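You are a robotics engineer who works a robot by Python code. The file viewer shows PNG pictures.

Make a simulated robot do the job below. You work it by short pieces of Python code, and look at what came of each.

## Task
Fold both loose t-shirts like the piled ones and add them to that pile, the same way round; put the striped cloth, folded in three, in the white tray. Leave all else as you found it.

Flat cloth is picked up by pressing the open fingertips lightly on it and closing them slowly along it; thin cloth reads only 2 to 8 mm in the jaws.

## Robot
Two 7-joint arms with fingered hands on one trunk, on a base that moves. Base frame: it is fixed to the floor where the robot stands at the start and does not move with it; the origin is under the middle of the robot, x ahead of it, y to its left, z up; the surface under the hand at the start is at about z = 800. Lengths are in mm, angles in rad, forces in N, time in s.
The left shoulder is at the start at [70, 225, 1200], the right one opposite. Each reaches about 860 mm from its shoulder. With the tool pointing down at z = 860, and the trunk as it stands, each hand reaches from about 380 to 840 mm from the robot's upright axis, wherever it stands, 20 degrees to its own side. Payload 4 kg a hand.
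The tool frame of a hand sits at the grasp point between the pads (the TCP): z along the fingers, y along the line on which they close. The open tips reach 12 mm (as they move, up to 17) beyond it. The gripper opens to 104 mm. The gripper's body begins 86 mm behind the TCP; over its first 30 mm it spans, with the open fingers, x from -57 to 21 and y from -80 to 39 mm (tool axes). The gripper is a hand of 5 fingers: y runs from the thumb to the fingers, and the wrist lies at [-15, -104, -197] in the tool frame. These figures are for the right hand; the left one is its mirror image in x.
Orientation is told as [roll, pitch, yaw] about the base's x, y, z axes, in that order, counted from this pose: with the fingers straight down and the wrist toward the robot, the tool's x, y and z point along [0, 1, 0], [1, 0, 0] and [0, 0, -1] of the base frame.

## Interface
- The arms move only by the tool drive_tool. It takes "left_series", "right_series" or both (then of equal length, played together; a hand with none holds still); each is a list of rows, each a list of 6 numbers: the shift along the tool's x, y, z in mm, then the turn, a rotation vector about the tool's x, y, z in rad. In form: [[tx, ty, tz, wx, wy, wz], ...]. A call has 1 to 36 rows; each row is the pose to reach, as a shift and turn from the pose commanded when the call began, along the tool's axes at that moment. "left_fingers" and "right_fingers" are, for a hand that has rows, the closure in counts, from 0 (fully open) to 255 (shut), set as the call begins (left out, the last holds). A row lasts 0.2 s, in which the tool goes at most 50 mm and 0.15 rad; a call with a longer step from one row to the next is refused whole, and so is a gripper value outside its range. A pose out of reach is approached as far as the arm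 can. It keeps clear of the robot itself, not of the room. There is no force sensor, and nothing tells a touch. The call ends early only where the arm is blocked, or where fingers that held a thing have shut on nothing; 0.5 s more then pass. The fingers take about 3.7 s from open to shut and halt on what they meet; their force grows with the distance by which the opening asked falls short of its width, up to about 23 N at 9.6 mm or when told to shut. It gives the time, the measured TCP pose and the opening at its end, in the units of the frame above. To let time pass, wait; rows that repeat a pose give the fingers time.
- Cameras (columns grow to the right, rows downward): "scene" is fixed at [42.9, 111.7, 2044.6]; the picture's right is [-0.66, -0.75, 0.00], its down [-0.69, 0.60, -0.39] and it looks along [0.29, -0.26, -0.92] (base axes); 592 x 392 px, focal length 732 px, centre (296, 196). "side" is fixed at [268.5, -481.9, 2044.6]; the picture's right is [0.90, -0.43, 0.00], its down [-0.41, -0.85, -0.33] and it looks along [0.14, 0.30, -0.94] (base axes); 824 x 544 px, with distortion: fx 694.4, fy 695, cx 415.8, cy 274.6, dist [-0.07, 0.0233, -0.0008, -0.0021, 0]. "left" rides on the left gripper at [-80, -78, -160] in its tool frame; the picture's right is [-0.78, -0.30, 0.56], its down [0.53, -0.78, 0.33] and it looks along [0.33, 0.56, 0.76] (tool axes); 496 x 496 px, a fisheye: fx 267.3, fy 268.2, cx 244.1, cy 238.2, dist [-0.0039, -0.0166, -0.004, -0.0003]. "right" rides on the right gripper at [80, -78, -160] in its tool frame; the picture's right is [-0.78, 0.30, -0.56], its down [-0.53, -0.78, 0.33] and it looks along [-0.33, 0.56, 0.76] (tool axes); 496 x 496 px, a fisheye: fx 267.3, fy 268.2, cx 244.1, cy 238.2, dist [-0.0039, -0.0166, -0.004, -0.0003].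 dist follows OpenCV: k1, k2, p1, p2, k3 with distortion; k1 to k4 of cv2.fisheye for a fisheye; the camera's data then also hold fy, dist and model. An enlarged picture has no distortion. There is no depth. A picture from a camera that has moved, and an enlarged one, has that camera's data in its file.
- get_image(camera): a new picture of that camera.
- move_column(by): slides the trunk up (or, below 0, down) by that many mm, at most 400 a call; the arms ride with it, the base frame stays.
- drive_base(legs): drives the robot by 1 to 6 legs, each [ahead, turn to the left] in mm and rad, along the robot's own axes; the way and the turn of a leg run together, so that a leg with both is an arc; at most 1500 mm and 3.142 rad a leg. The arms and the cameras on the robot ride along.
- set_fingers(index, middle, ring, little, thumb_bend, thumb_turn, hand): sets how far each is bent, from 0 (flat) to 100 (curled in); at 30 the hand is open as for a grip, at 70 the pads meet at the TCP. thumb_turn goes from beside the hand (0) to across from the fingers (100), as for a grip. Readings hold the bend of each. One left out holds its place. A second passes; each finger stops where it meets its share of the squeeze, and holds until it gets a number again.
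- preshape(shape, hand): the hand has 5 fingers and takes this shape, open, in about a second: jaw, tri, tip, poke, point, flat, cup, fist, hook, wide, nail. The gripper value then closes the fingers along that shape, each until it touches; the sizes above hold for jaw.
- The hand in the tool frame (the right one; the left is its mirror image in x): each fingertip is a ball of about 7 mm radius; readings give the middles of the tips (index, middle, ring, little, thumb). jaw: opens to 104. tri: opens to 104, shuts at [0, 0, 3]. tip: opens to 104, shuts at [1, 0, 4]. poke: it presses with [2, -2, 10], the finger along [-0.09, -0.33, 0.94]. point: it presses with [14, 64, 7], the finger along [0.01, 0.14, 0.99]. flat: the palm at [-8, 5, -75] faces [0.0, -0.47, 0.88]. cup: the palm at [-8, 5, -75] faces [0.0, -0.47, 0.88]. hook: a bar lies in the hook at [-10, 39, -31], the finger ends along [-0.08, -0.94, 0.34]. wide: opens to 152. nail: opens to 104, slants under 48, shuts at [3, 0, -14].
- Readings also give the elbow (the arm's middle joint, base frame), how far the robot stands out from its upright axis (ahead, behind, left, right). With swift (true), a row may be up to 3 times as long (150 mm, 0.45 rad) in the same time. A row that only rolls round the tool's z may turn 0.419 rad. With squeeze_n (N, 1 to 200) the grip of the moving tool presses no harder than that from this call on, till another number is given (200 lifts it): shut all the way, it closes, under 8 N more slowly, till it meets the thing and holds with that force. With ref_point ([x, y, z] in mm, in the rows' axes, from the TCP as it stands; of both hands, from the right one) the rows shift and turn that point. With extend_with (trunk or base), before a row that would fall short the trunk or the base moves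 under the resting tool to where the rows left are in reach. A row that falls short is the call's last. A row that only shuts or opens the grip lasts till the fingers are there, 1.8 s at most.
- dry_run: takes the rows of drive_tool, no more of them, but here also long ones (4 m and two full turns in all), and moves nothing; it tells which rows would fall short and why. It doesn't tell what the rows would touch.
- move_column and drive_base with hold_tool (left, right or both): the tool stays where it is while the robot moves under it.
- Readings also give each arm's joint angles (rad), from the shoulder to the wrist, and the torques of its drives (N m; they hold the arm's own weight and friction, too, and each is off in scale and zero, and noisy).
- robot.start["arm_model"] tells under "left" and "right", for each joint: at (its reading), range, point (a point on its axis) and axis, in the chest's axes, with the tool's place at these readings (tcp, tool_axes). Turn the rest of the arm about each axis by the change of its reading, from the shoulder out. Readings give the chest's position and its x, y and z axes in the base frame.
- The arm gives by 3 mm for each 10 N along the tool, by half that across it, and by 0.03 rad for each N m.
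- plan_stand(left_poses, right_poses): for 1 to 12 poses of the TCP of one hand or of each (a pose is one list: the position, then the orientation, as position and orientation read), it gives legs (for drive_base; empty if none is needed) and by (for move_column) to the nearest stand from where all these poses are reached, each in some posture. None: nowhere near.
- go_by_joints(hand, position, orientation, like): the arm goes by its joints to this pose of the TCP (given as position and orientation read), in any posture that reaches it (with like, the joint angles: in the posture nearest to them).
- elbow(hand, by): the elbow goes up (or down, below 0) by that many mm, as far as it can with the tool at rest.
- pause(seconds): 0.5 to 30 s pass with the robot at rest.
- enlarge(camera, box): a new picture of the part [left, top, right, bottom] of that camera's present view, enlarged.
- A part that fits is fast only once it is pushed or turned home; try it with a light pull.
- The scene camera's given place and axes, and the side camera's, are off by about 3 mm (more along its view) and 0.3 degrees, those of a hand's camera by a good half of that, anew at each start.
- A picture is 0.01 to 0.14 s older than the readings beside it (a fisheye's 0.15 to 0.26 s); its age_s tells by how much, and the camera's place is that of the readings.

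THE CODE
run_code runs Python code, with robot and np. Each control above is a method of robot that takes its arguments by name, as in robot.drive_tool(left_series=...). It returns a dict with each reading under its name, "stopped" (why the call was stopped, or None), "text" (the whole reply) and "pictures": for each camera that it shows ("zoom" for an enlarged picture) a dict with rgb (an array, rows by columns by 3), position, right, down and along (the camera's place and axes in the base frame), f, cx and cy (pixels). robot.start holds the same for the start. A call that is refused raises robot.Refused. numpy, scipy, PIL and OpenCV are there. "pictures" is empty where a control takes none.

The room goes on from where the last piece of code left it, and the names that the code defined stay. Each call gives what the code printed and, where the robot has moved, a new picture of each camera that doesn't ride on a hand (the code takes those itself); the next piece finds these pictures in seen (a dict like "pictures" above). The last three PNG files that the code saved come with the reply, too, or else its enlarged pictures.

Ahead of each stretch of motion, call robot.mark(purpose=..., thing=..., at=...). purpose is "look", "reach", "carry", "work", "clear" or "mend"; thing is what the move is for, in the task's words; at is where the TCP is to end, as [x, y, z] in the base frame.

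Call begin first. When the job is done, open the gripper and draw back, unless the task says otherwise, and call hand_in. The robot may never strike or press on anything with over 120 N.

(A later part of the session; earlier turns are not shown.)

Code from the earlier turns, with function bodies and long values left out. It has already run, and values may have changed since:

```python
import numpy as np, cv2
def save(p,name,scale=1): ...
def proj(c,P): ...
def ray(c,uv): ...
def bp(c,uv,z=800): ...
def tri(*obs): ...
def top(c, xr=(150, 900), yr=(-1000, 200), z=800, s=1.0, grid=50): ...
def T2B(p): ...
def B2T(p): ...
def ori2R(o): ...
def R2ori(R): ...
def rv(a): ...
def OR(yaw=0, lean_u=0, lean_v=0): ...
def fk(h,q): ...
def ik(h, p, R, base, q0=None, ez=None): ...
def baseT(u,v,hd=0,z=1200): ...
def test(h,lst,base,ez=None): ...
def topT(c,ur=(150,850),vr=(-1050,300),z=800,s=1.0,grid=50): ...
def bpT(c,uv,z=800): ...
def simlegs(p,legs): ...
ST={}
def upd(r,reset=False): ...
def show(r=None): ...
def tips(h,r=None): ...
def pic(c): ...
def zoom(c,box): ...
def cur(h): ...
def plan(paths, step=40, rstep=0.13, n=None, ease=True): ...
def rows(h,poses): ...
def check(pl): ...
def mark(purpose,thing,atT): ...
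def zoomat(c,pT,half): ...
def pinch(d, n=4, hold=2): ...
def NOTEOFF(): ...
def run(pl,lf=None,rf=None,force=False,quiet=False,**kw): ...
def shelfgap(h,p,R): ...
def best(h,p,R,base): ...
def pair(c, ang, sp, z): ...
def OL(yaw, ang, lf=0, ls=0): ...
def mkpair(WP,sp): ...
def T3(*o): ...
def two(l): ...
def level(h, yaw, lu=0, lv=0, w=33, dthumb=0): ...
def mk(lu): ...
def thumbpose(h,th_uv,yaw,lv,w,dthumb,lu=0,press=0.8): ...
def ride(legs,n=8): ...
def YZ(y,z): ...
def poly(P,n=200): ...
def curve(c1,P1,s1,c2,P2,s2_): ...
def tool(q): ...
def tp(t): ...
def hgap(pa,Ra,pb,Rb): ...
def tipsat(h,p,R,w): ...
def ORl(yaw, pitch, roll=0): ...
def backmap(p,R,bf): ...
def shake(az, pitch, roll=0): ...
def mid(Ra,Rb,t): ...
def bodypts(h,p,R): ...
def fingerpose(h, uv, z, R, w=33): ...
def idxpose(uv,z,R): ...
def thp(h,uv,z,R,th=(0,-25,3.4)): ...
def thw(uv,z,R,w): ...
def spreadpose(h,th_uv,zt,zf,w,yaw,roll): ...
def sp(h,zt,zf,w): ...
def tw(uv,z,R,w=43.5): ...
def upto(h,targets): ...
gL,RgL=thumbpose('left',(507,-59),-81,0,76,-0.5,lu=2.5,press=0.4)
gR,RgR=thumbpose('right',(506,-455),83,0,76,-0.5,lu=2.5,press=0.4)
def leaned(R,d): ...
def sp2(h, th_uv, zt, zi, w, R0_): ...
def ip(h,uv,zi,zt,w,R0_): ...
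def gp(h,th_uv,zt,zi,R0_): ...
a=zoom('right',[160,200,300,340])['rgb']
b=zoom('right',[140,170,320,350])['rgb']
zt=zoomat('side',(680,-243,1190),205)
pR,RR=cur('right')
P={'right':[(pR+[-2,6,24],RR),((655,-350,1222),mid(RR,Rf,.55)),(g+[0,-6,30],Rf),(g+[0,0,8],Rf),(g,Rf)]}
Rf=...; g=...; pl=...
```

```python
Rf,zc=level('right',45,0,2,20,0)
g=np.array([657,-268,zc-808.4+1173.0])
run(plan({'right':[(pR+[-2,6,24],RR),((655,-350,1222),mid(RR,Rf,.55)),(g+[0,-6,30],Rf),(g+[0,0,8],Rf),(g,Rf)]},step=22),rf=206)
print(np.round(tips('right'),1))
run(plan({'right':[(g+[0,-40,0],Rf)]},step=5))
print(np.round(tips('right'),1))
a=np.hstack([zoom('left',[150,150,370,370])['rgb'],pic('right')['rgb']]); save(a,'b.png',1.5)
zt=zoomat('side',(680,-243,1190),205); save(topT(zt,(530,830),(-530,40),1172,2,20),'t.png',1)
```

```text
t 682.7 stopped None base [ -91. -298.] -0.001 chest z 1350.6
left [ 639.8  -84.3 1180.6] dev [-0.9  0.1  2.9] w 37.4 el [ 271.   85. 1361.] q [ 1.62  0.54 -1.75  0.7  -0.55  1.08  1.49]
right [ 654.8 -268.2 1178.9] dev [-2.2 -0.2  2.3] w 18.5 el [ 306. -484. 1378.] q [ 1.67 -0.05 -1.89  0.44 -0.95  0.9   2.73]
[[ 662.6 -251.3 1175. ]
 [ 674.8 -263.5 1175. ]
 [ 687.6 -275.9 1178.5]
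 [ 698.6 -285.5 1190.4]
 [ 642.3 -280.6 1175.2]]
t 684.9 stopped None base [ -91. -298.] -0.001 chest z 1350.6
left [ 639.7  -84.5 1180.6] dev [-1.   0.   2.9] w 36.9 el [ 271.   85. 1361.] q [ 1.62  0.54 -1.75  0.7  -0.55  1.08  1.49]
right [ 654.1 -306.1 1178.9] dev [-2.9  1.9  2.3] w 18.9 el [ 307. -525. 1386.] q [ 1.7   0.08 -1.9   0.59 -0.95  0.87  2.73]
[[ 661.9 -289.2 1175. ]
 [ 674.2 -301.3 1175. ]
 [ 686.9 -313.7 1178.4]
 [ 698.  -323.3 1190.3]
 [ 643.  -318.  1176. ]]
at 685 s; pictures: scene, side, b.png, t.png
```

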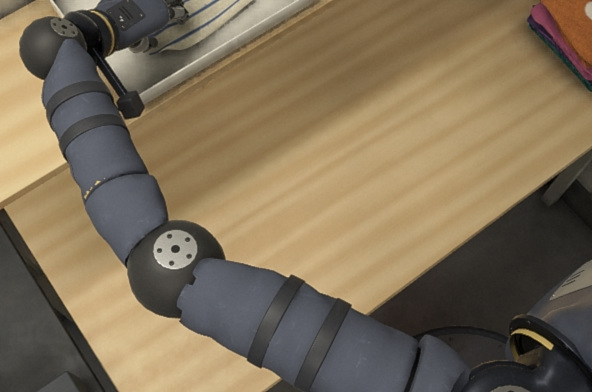

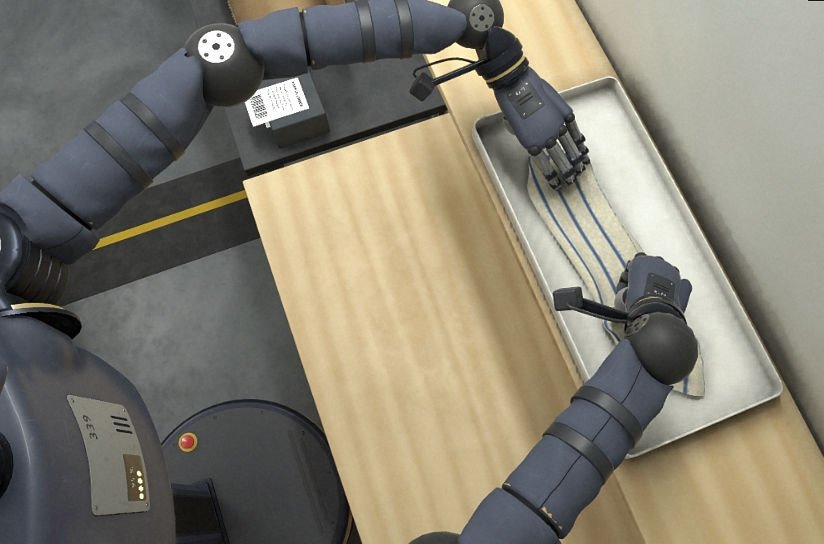

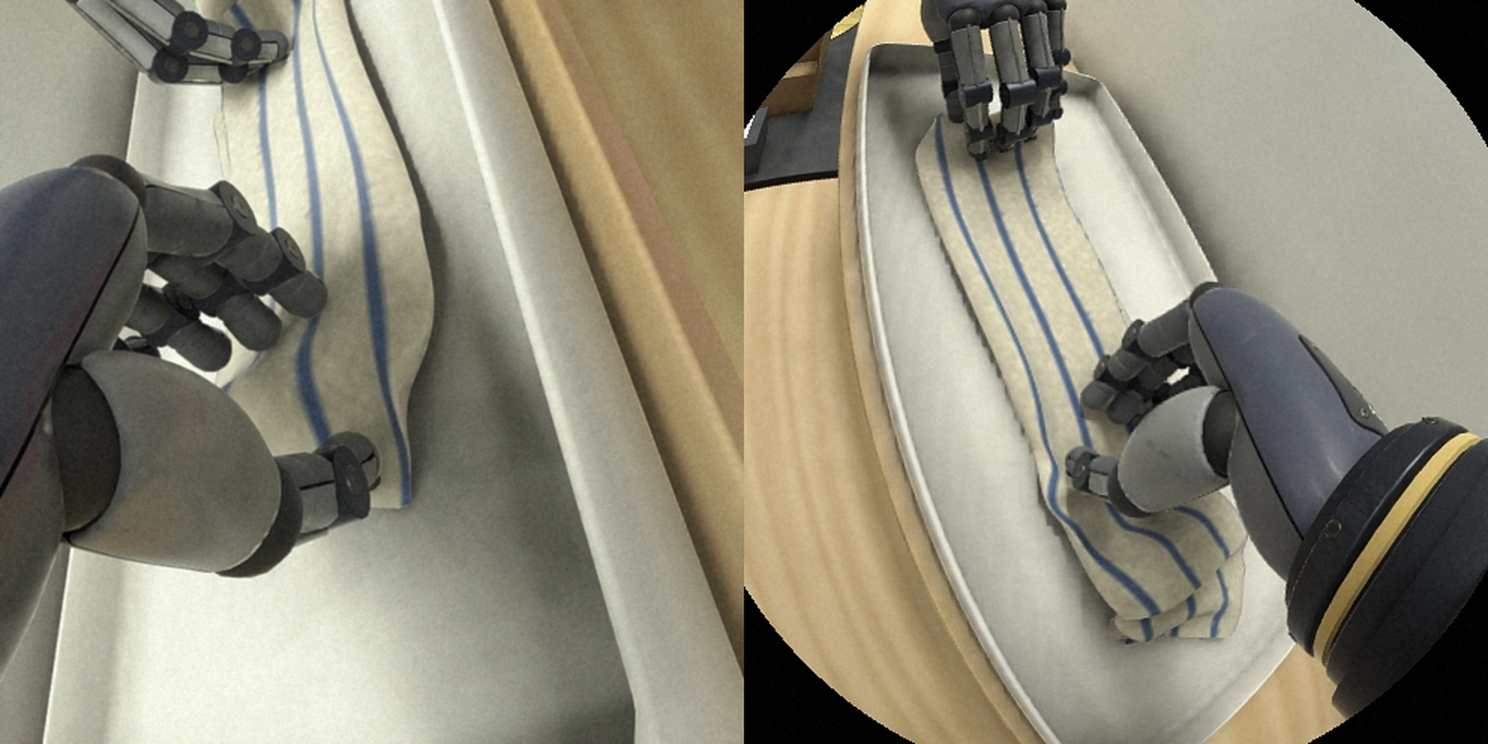

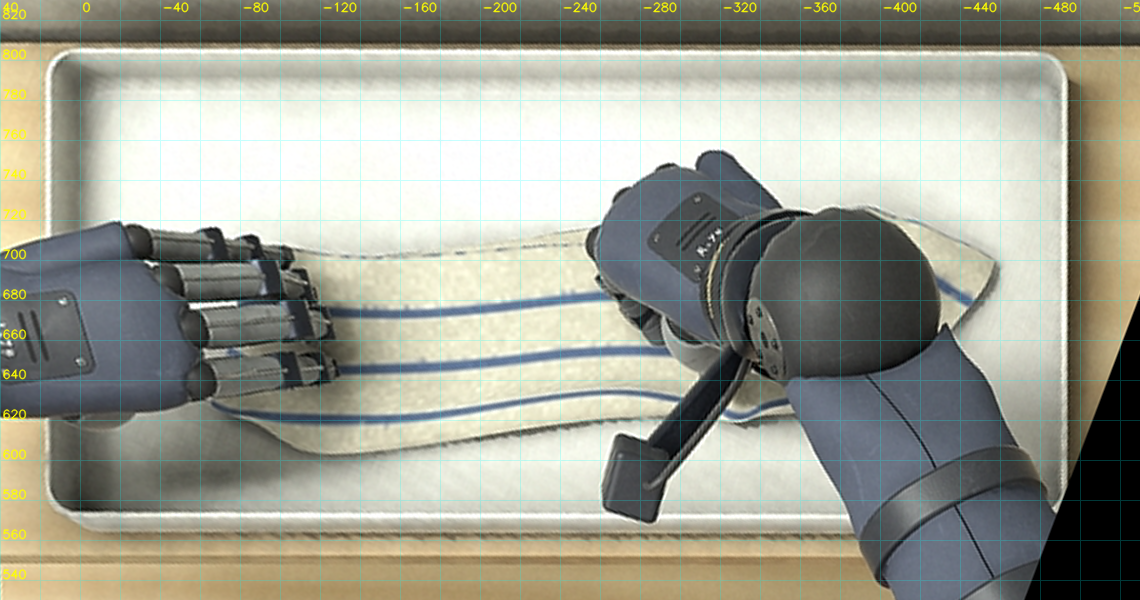

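```python
cl_=zoomat('scene',(660,-80,1175),34); save(cl_,'a.png',1.6)
zz=zoom('right',[100,50,230,180]); save(zz,'b.png',1.6)
zr=zoom('right',[190,300,350,460]); save(zr,'c.png',1.8)
```

```text
at 685 s; pictures: a.png, b.png, c.png
```

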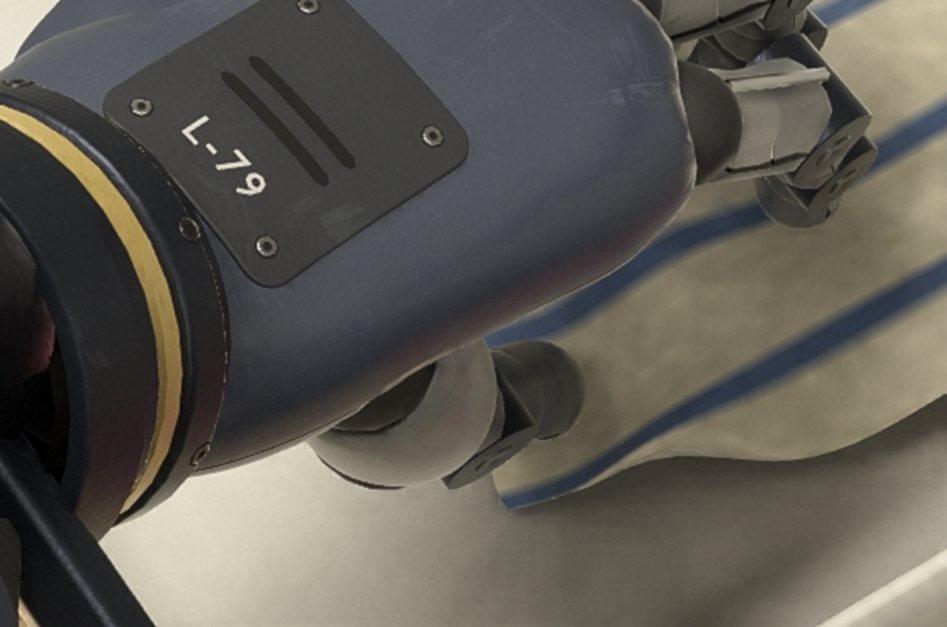

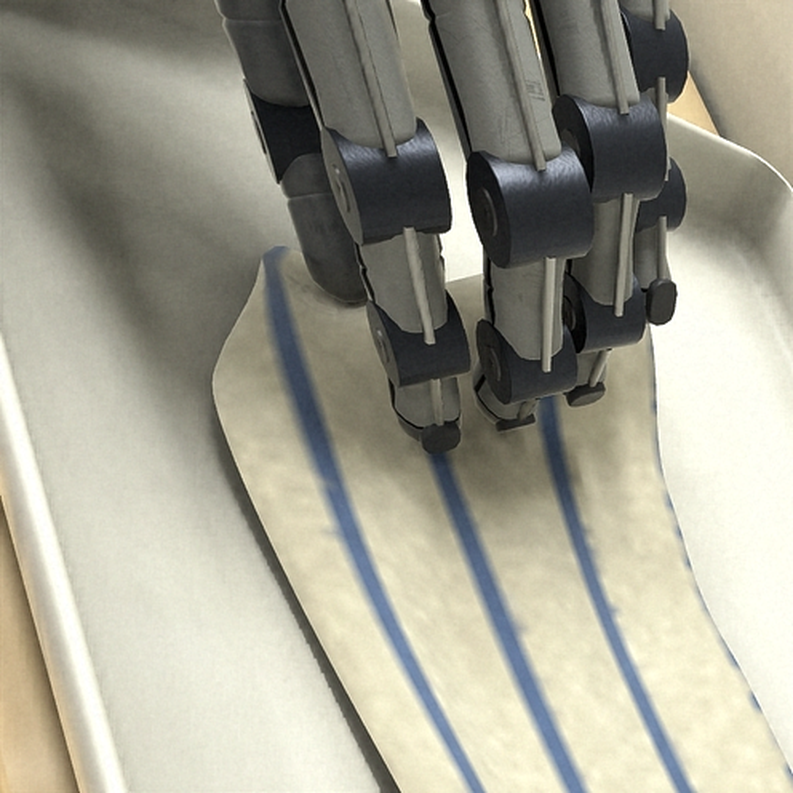

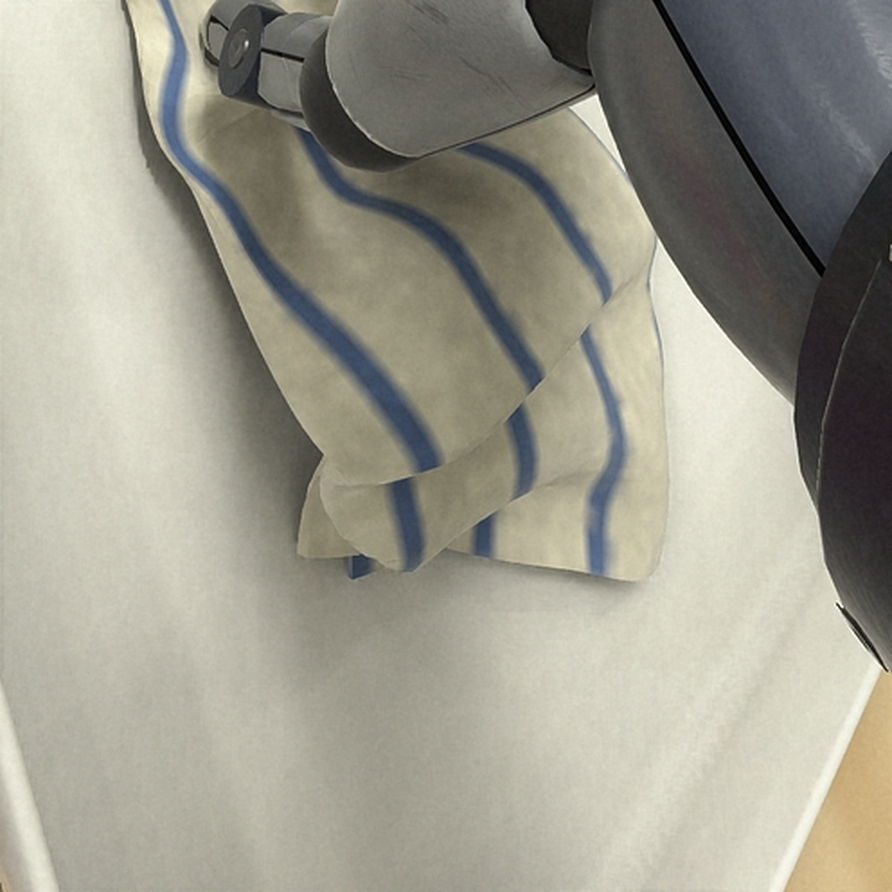

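```python
for n,q in(('near corner',(298,555)),('s60 end',(485,557)),('s30 end',(597,574)),('far corner',(650,580)),('s60 rim',(525,497)),('s90 rim',(412,568)),('s30 bump',(600,500))):
    print('R',n,[np.round(bpT(zr,np.array(q)/1.8,z),0)[:2].tolist() for z in(1168,1175,1182)])
for n,q in(('near corner',(265,250)),('edge',(480,276))): print('L',n,np.round(bpT(zz,np.array(q)/1.6,1168)))
RfL,zc=level('left',-45,3,-2,20,0); gl=np.array([649,-93,zc-808.4+1173.0]); print(tipsat('left',gl,RfL,20).tolist())
RfR,zc=level('right',58,1,2,20,5); gr=np.array([655,-437,zc-808.4+1173.0]); print(tipsat('right',gr,RfR,20).tolist())
pL,RL=cur('left'); pR,RR=cur('right')
P={'left':[(pL+[0,0,16],RL),(gl+[-2,2,24],mid(RL,RfL,.55)),(gl+[0,0,22],RfL),(gl+[0,0,14],RfL),(gl+[0,0,7],RfL),(gl,RfL)],
   'right':[(pR+[0,4,28],RR),((655,-375,1222),mid(RR,RfR,.55)),(gr+[-3,-9,30],RfR),(gr+[-3,-6,10],RfR),(gr+[-1,-2,4.5],RfR),(gr,RfR)]}
pl=plan(P,step=18); check(pl)
check(plan({'left':P['left']+[(gl+[0,42,0],RfL)],'right':P['right']+[(gr+[0,-36,0],RfR)]},step=18))
```

```text
R near corner [[617.0, -403.0], [614.0, -399.0], [610.0, -396.0]]
R s60 end [[653.0, -427.0], [648.0, -422.0], [644.0, -418.0]]
R s30 end [[677.0, -447.0], [672.0, -441.0], [666.0, -435.0]]
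R far corner [[690.0, -456.0], [684.0, -450.0], [678.0, -444.0]]
R s60 rim [[667.0, -425.0], [662.0, -421.0], [657.0, -416.0]]
R s90 rim [[637.0, -419.0], [633.0, -414.0], [629.0, -410.0]]
R s30 bump [[686.0, -437.0], [680.0, -432.0], [674.0, -427.0]]
L near corner [ 620.  -72. 1168.]
L edge [ 672.  -60. 1168.]
[[657.0, -109.0, 1173.0], [669.0, -97.0, 1173.0], [680.0, -86.0, 1178.0], [637.0, -81.0, 1173.0]]
[[659.0, -420.0, 1173.0], [673.0, -429.0, 1173.0], [687.0, -437.0, 1177.0], [646.0, -452.0, 1178.0]]
left 14 rows; shelf gap 31
right 14 rows; shelf gap 29
hand gap 123
right hand would fall short: row 11, 12, 13, 14 (row 11: the arm is stretched; short by 9.0 mm and 0.035 rad; no clear posture reaches the last pose from here; it does with the base 100.0 mm ahead and 0.0 to the left; it does with the tool turned by [0.07, -0.524, 0.035] rad about the base axes; with extend_with the robot looks for a place from which the rows are in reach)
left 16 rows; shelf gap 31
right 16 rows; shelf gap 29
hand gap 123
right hand would fall short: row 10, 11, 12, 13, 14, 15, 16 (row 10: the arm is stretched; short by 7.0 mm and 0.017 rad; no clear posture reaches the last pose from here; it does with the base 100.0 mm ahead and 0.0 to the left; it does with the tool turned by [0.07, -0.524, 0.035] rad about the base axes; with extend_with the robot looks for a place from which the rows are in reach)
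at 685 s; pictures: scene, side
```

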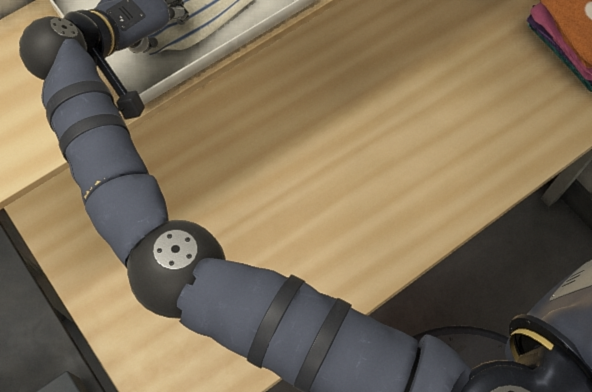

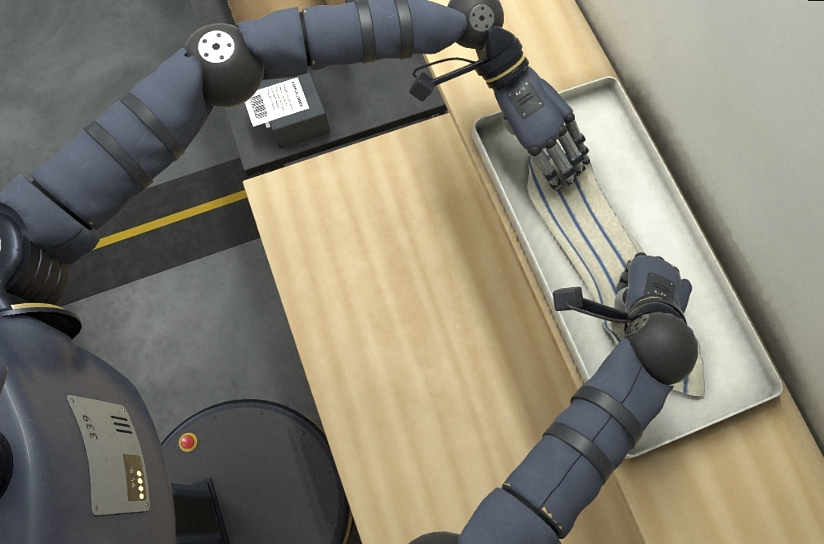

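```python
RfR,zc=level('right',47,3,2,20,0.5); gr=np.array([653,-435,zc-808.4+1172.6]); print(tipsat('right',gr,RfR,20).tolist())
P['right']=[(pR+[0,4,28],RR),((653,-375,1222),mid(RR,RfR,.55)),(gr+[-5,-8,30],RfR),(gr+[-5,-7,9],RfR),(gr+[-1,-1,5],RfR),(gr,RfR)]
pl=plan(P,step=14)
ok=check(plan({'left':P['left']+[(gl+[0,42,0],RfL)],'right':P['right']+[(gr+[0,-36,0],RfR)]},step=18))
if ok:
    mark('mend','striped cloth',gr)
    run(plan({h:P[h][:3] for h in P},step=16),lf=206,quiet=True)
    print(ST['left_grip_width'])
    run(plan({h:P[h][3:] for h in P},step=6))
    print(np.round(tips('left'),1),np.round(tips('right'),1))
    a=np.hstack([zoom('left',[170,170,370,370])['rgb'],zoom('right',[120,170,320,370])['rgb']]); save(a,'b.png',1.5)
```

```text
[[660.0, -418.0, 1173.0], [673.0, -430.0, 1173.0], [684.0, -441.0, 1177.0], [641.0, -447.0, 1173.0]]
left 16 rows; shelf gap 31
right 16 rows; shelf gap 30
hand gap 123
every row is in reach
19.2
t 690.5 stopped None base [ -91. -298.] -0.001 chest z 1350.7
left [ 648.6  -93.4 1179.9] dev [-0.4 -0.4  3.2] w 19.6 el [ 277.   60. 1411.] q [ 1.8   0.45 -2.1   0.82 -0.72  0.84  2.45]
right [ 650.2 -435.2 1178. ] dev [-2.8 -0.2  1.5] w 18.5 el [ 290. -620. 1390.] q [ 1.72  0.37 -1.87  0.78 -0.96  0.9   2.57]
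[[ 656.1 -109.5 1176. ]
 [ 668.7  -98.2 1176.8]
 [ 679.4  -86.4 1180.7]
 [ 691.   -76.  1193.5]
 [ 635.9  -81.  1176.9]] [[ 657.5 -418.1 1173.7]
 [ 670.2 -429.9 1174.4]
 [ 683.3 -441.7 1178.5]
 [ 694.3 -450.4 1191. ]
 [ 638.7 -448.6 1174.9]]
at 691 s; pictures: scene, side, b.png
```

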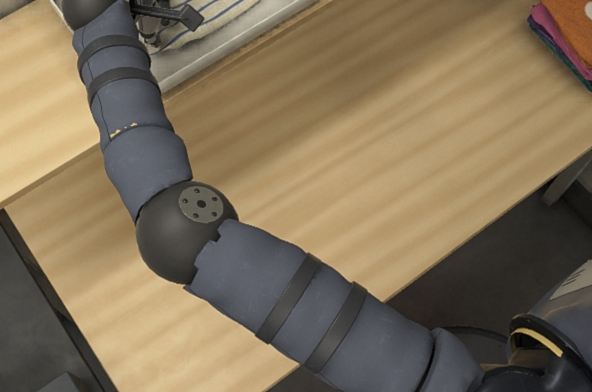

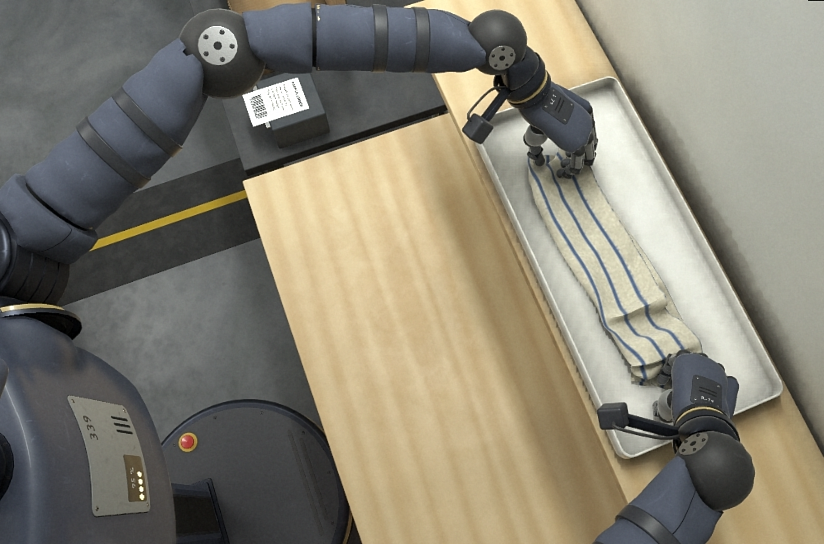

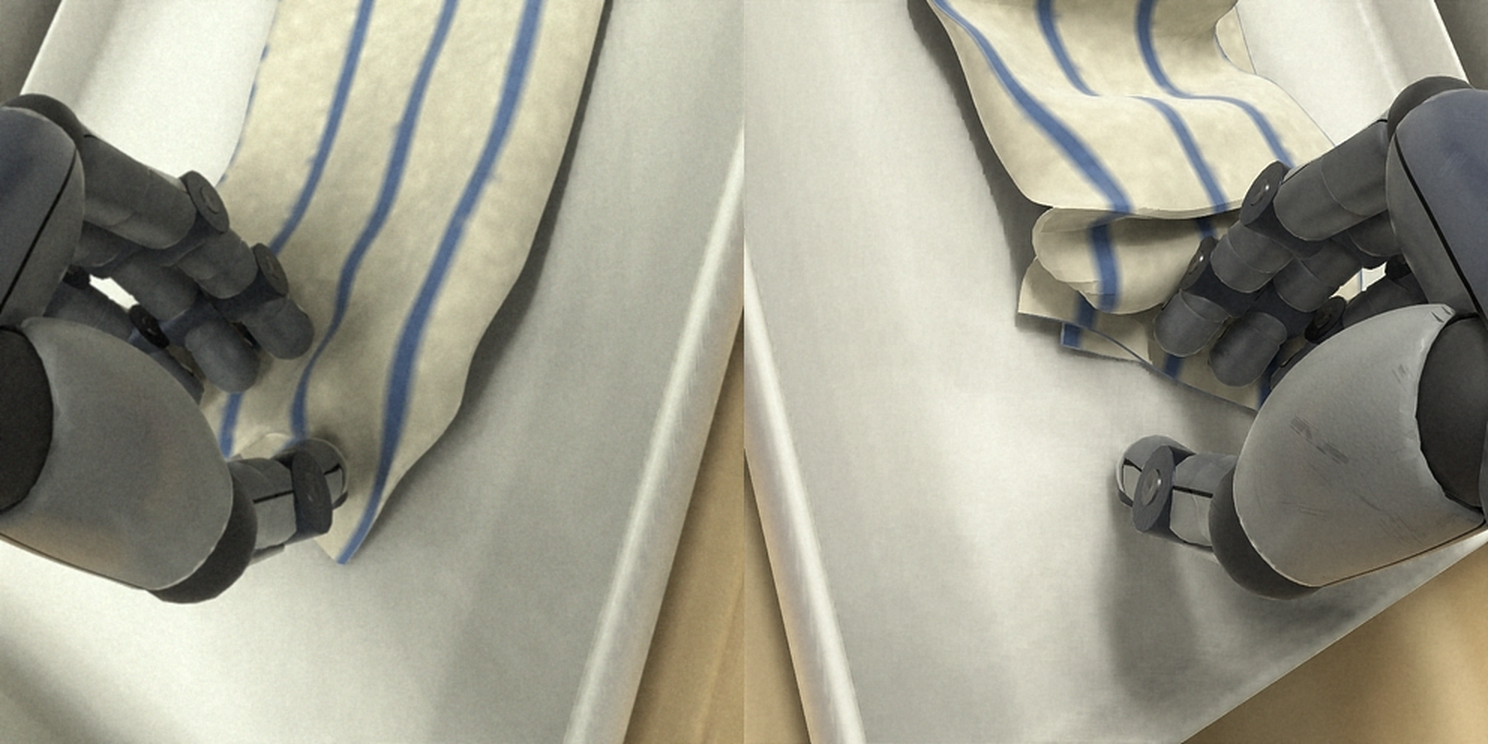

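```python
def idxat(h,uv,z,R,w=20):
    sx=1 if h=='right' else -1
    return np.array([uv[0],uv[1],z])-B2T(R@np.array([6*sx,w/2+7.3,4.2])),R
R1,_=level('right',47,3,2,20,1.5); R2,_=level('right',58,8,2,20,1.5)
P={'right':[idxat('right',(660,-418),1171.8,R1),idxat('right',(655,-447),1171.8,R2)]}
print(tipsat('right',*P['right'][1],20).tolist())
pl=plan(P,step=4.5)
if check(pl):
    run(pl)
    print(np.round(tips('right'),1))
    a=zoom('right',[90,120,330,360]); save(a,'b.png',1.8)
    zt=zoomat('side',(680,-243,1190),205); save(topT(zt,(530,830),(-530,40),1172,2,20),'t.png',1)
```

```text
[[655.0, -447.0, 1172.0], [669.0, -456.0, 1174.0], [682.0, -465.0, 1179.0], [642.0, -479.0, 1173.0]]
right 9 rows; shelf gap 29
every row is in reach
t 692.9 stopped None base [ -91. -298.] -0.001 chest z 1350.6
left [ 648.3  -92.7 1179.8] dev [-0.7  0.3  3.1] w 20.4 el [ 277.   60. 1411.] q [ 1.8   0.45 -2.1   0.82 -0.72  0.84  2.45]
right [ 647.6 -463.4 1178. ] dev [-2.8  1.2  1.6] w 18.2 el [ 287. -630. 1385.] q [ 1.7   0.4  -1.82  0.74 -0.95  0.98  2.29]
[[ 651.9 -445.6 1172.8]
 [ 666.5 -454.7 1175. ]
 [ 681.2 -463.6 1180.7]
 [ 692.9 -469.2 1194.4]
 [ 638.2 -474.8 1175.1]]
at 693 s; pictures: scene, side, b.png, t.png
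```

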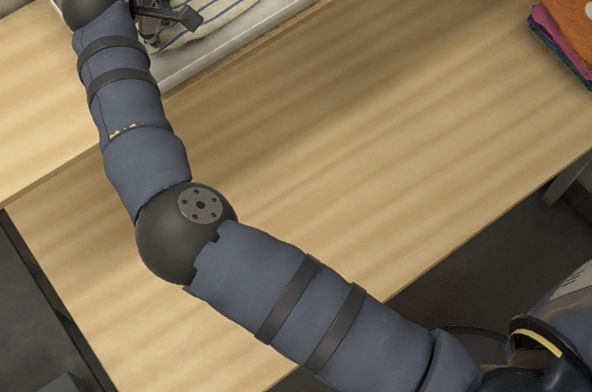

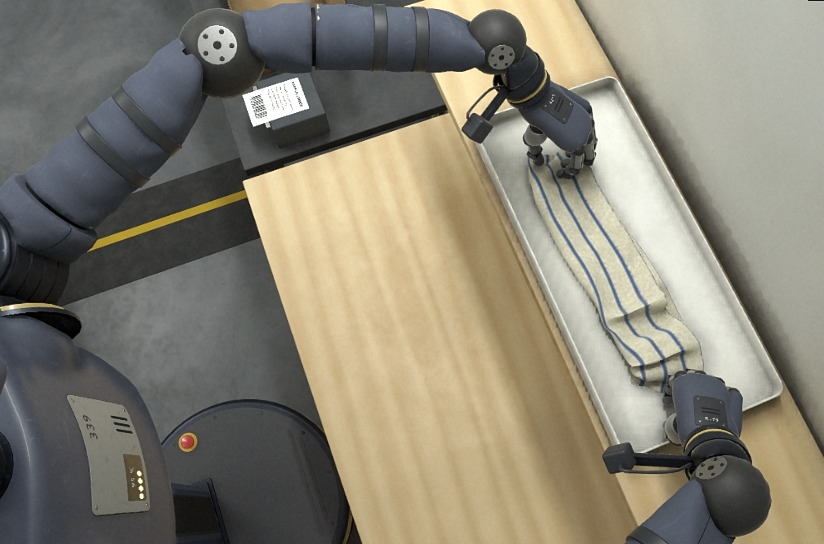

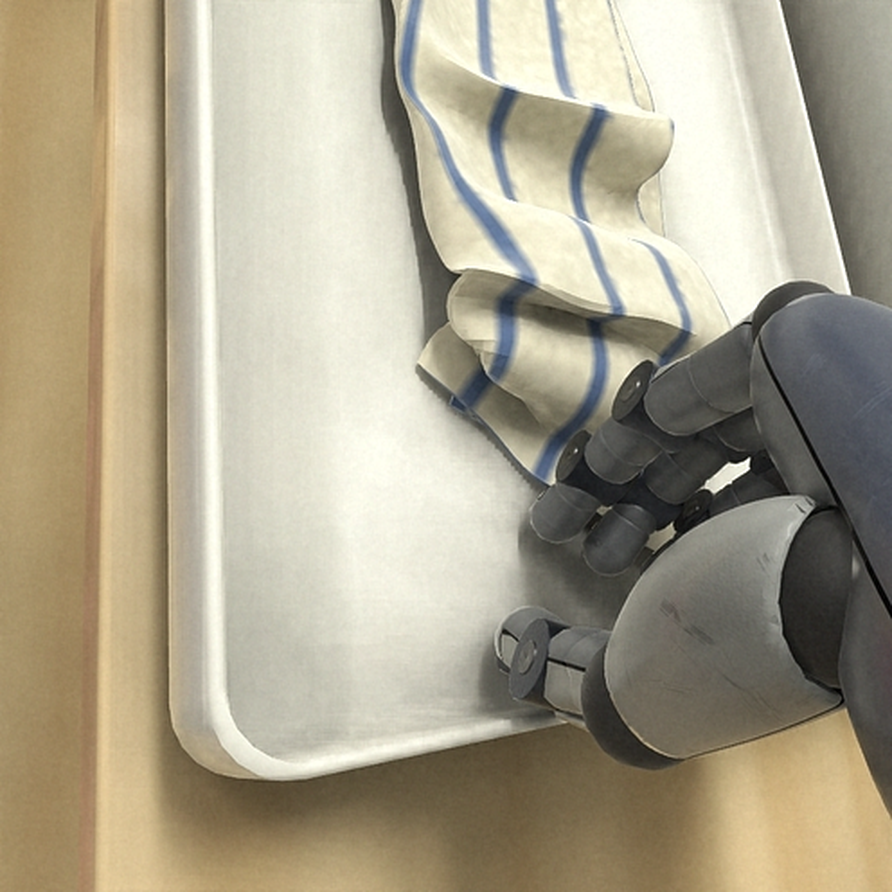

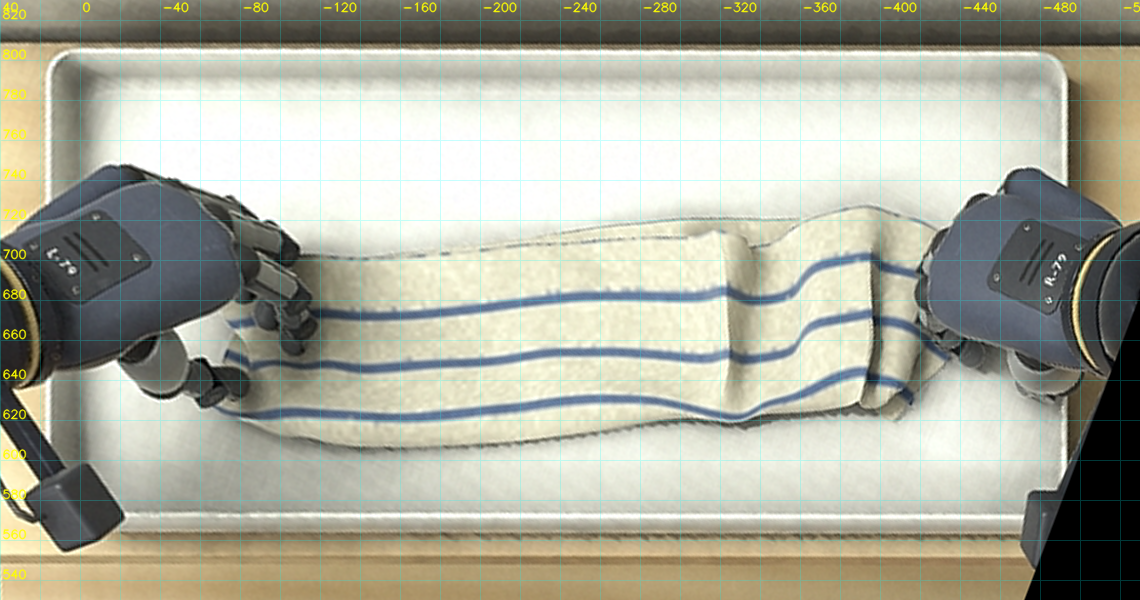

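```python
pL,RL=cur('left'); pR,RR=cur('right')
P={'left':[(pL+[0,0,14],RL),((632,-48,1222),leaned(RgL,20))],'right':[(pR+[0,2,14],RR),((634,-455,1222),leaned(RgR,20))]}
pl=plan(P,step=16)
if check(pl):
    run(pl)
    zl=zoom('left',[190,140,370,320]); zr=zoom('right',[120,130,300,310])
    save(zl,'a.png',1.8); save(zr,'b.png',1.8)
    zt=zoomat('side',(680,-243,1190),205); save(topT(zt,(530,830),(-530,40),1172,2,20),'t.png',1)
```

```text
left 8 rows; shelf gap 39
right 8 rows; shelf gap 38
hand gap 246
every row is in reach
t 695.0 stopped None base [ -91. -298.] -0.001 chest z 1350.3
left [ 631.5  -48.4 1222.6] dev [-0.5 -0.4  0.6] w 20.0 el [ 248.  114. 1407.] q [ 1.8   0.64 -1.89  0.92 -0.69  0.99  1.63]
right [ 632.  -455.3 1222.9] dev [-2.  -0.3  0.9] w 19.1 el [ 268. -673. 1389.] q [ 1.71  0.55 -1.67  0.97 -0.94  0.98  1.82]
at 695 s; pictures: scene, side, a.png, b.png, t.png
```

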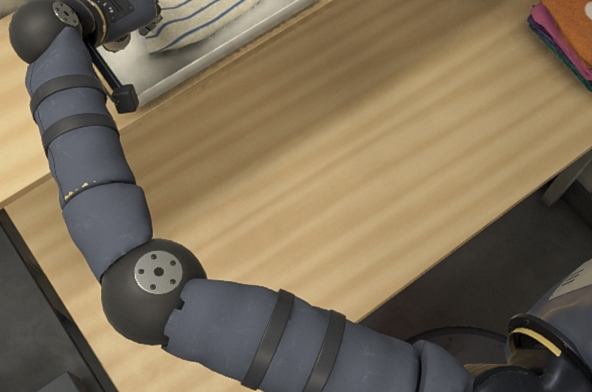

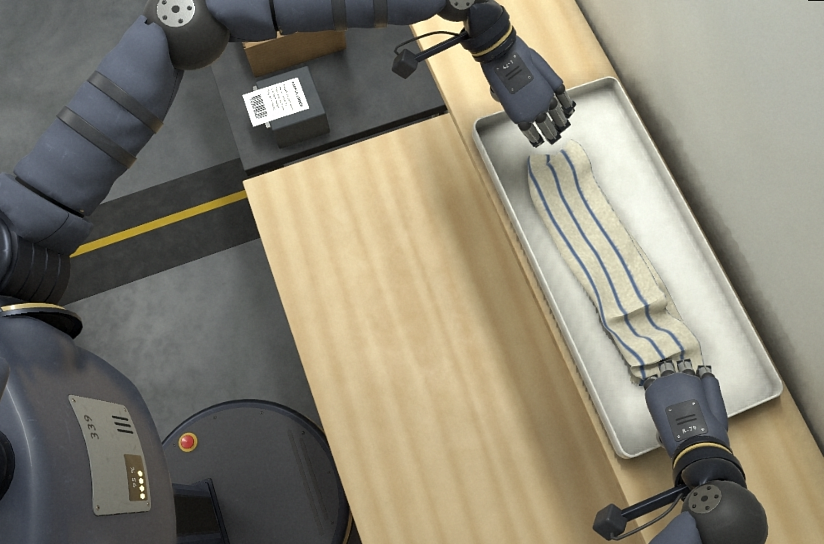

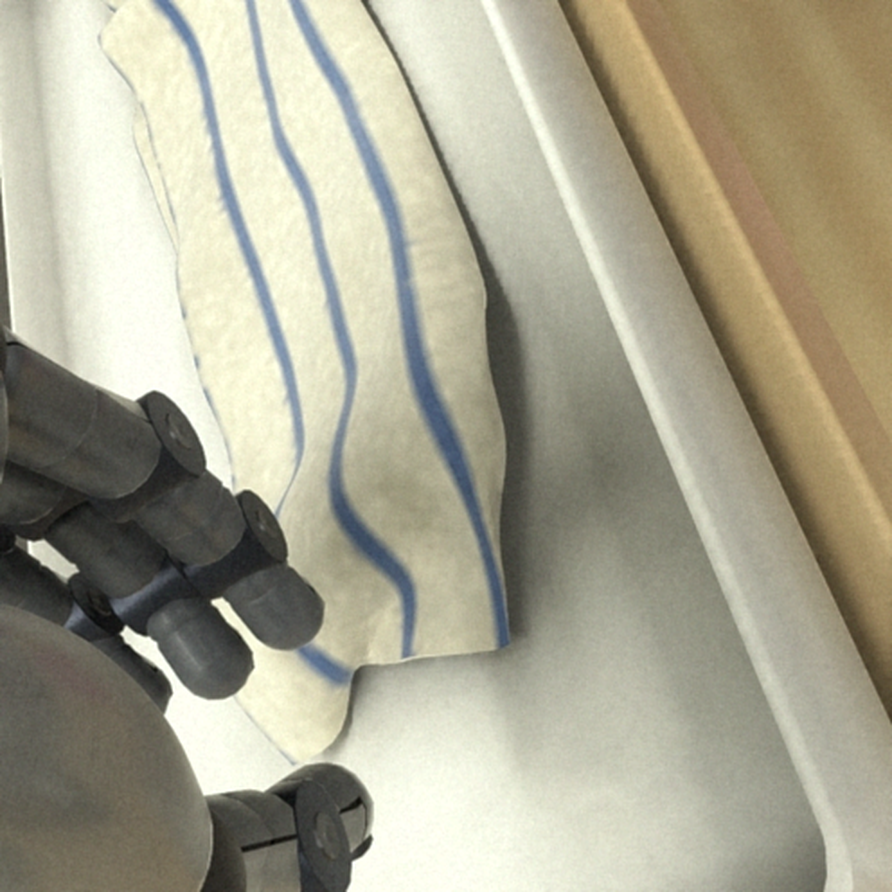

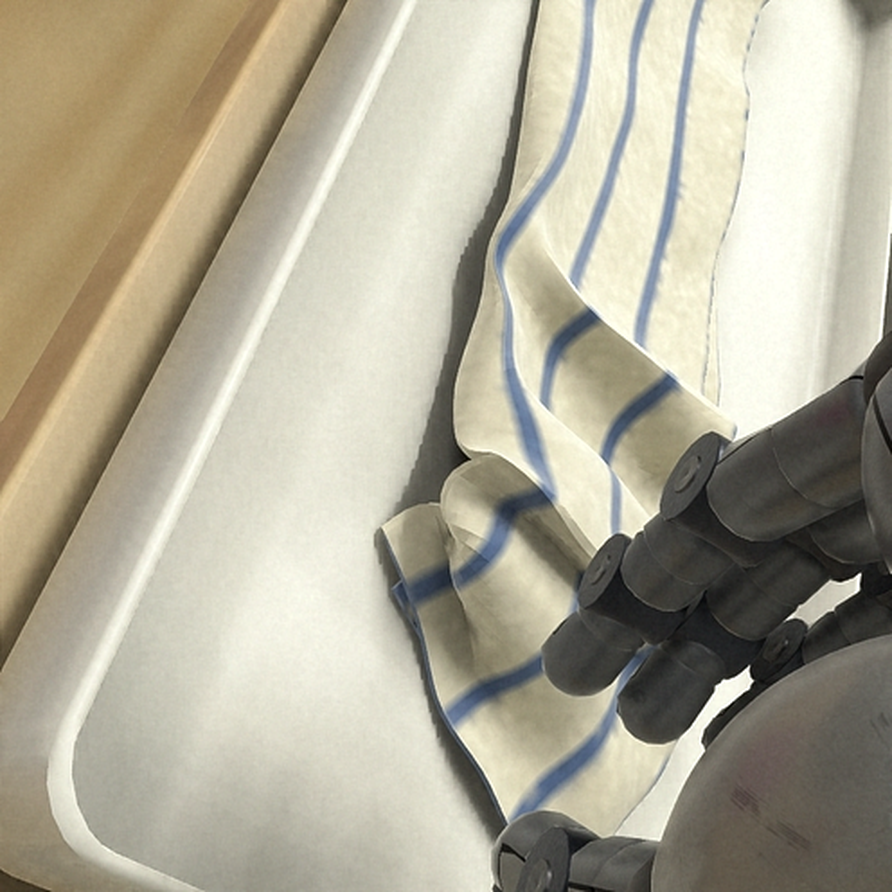

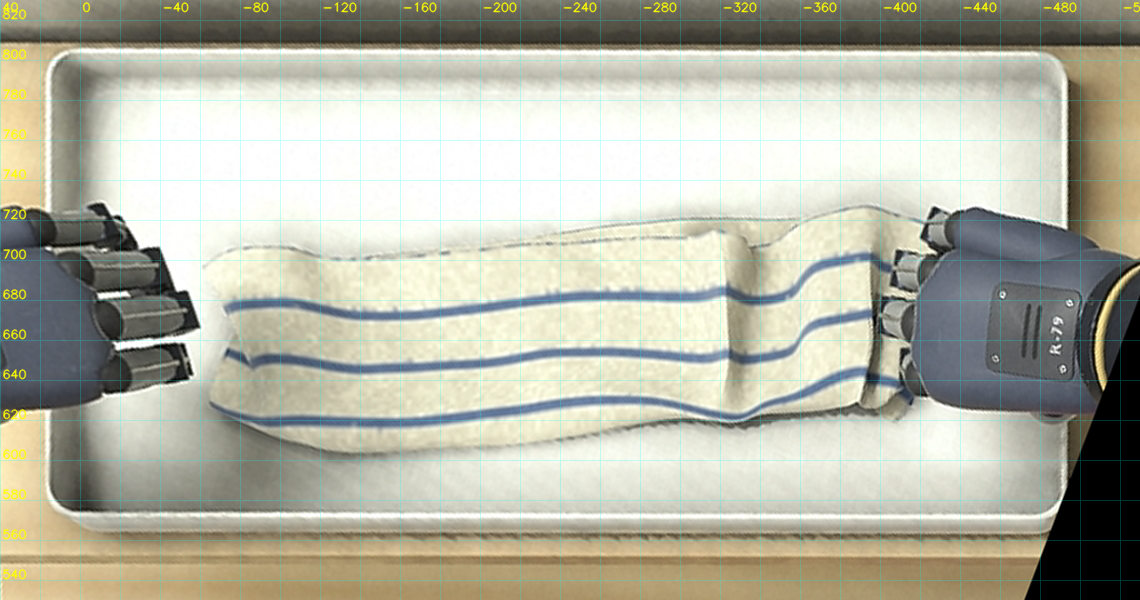

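```python
sr=zoomat('side',(645,-400,1176),26); save(sr,'a.png',1.2)
zr=zoom('right',[180,200,270,290]); save(zr,'b.png',1.8)
sl=zoomat('side',(650,-85,1176),30); save(sl,'c.png',1.2)
```

```text
at 695 s; pictures: a.png, b.png, c.png
```

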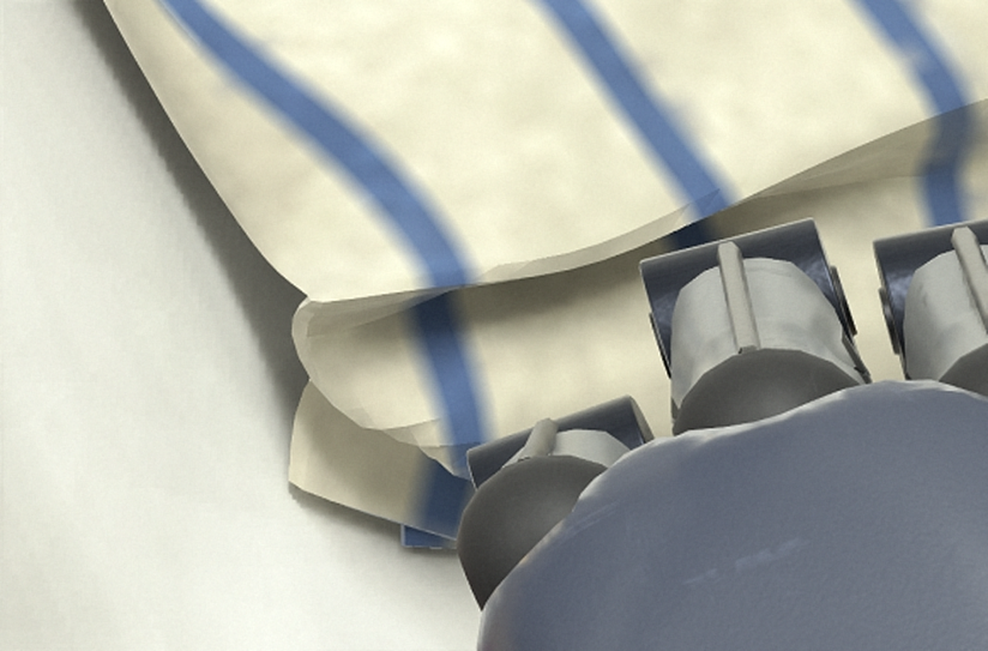

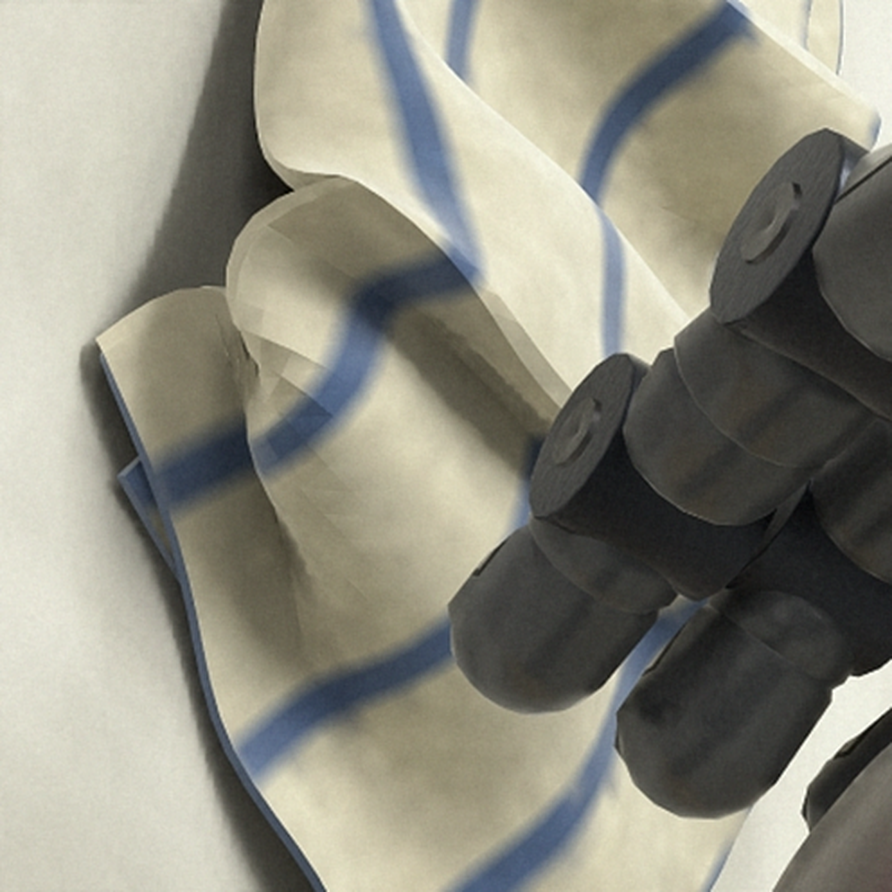

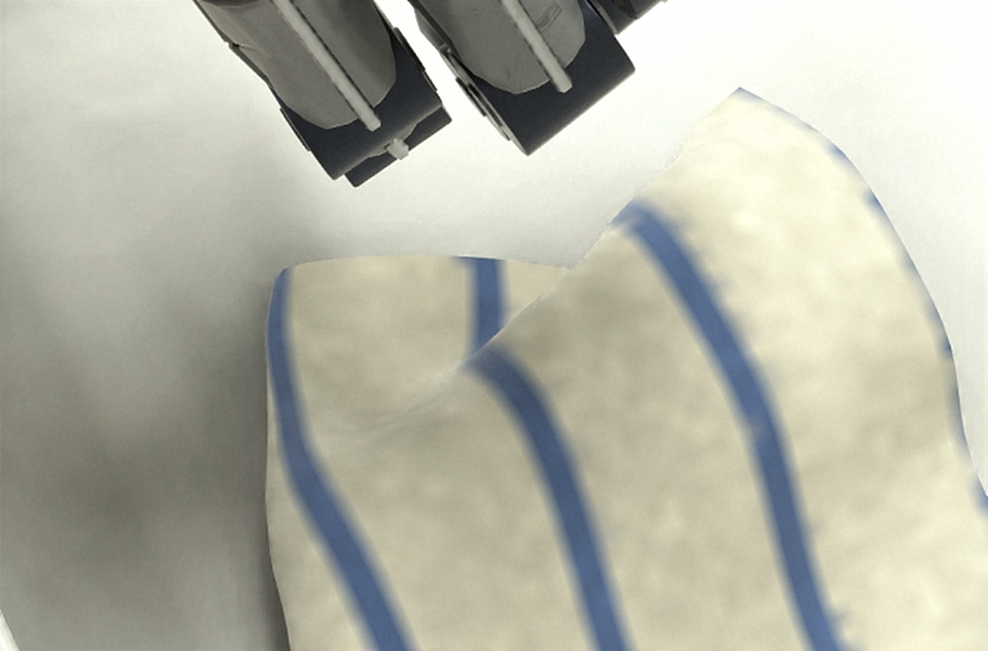

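```python
w=48
R74=OR(74,14,0)
gRw=ip('right',(660,-357),1177,1177.5,w,R74); print(np.round(gRw[0]),tipsat('right',*gRw,w).tolist())
mark('mend','striped cloth',gRw[0])
pl=plan({'right':[(gRw[0]+[0,-6,40],gRw[1]),(gRw[0]+[0,0,18],gRw[1]),gRw]},step=12)
if check(pl):
    run(pl,rf=136)
    print(np.round(tips('right'),1))
    save(zoom('right',[110,150,330,370]),'b.png',1.8)
```

```text
[ 656. -389. 1182.] [[660.0, -357.0, 1177.0], [676.0, -362.0, 1181.0], [690.0, -366.0, 1189.0], [648.0, -418.0, 1178.0]]
right 11 rows; shelf gap 34
every row is in reach
t 697.5 stopped None base [ -91. -298.] -0.001 chest z 1350.3
left [ 631.4  -48.9 1222.6] dev [-0.6 -0.9  0.6] w 20.0 el [ 248.  114. 1407.] q [ 1.8   0.64 -1.89  0.92 -0.69  0.99  1.64]
right [ 654.  -389.  1181.9] dev [-2.  -0.5  0.3] w 47.2 el [ 300. -589. 1376.] q [ 1.66  0.27 -1.73  0.68 -0.95  0.99  2.03]
[[ 657.7 -356.6 1177.1]
 [ 673.5 -362.6 1182.7]
 [ 688.7 -365.5 1189.7]
 [ 700.2 -368.5 1206.3]
 [ 646.1 -419.8 1178.7]]
at 698 s; pictures: scene, side, b.png
```

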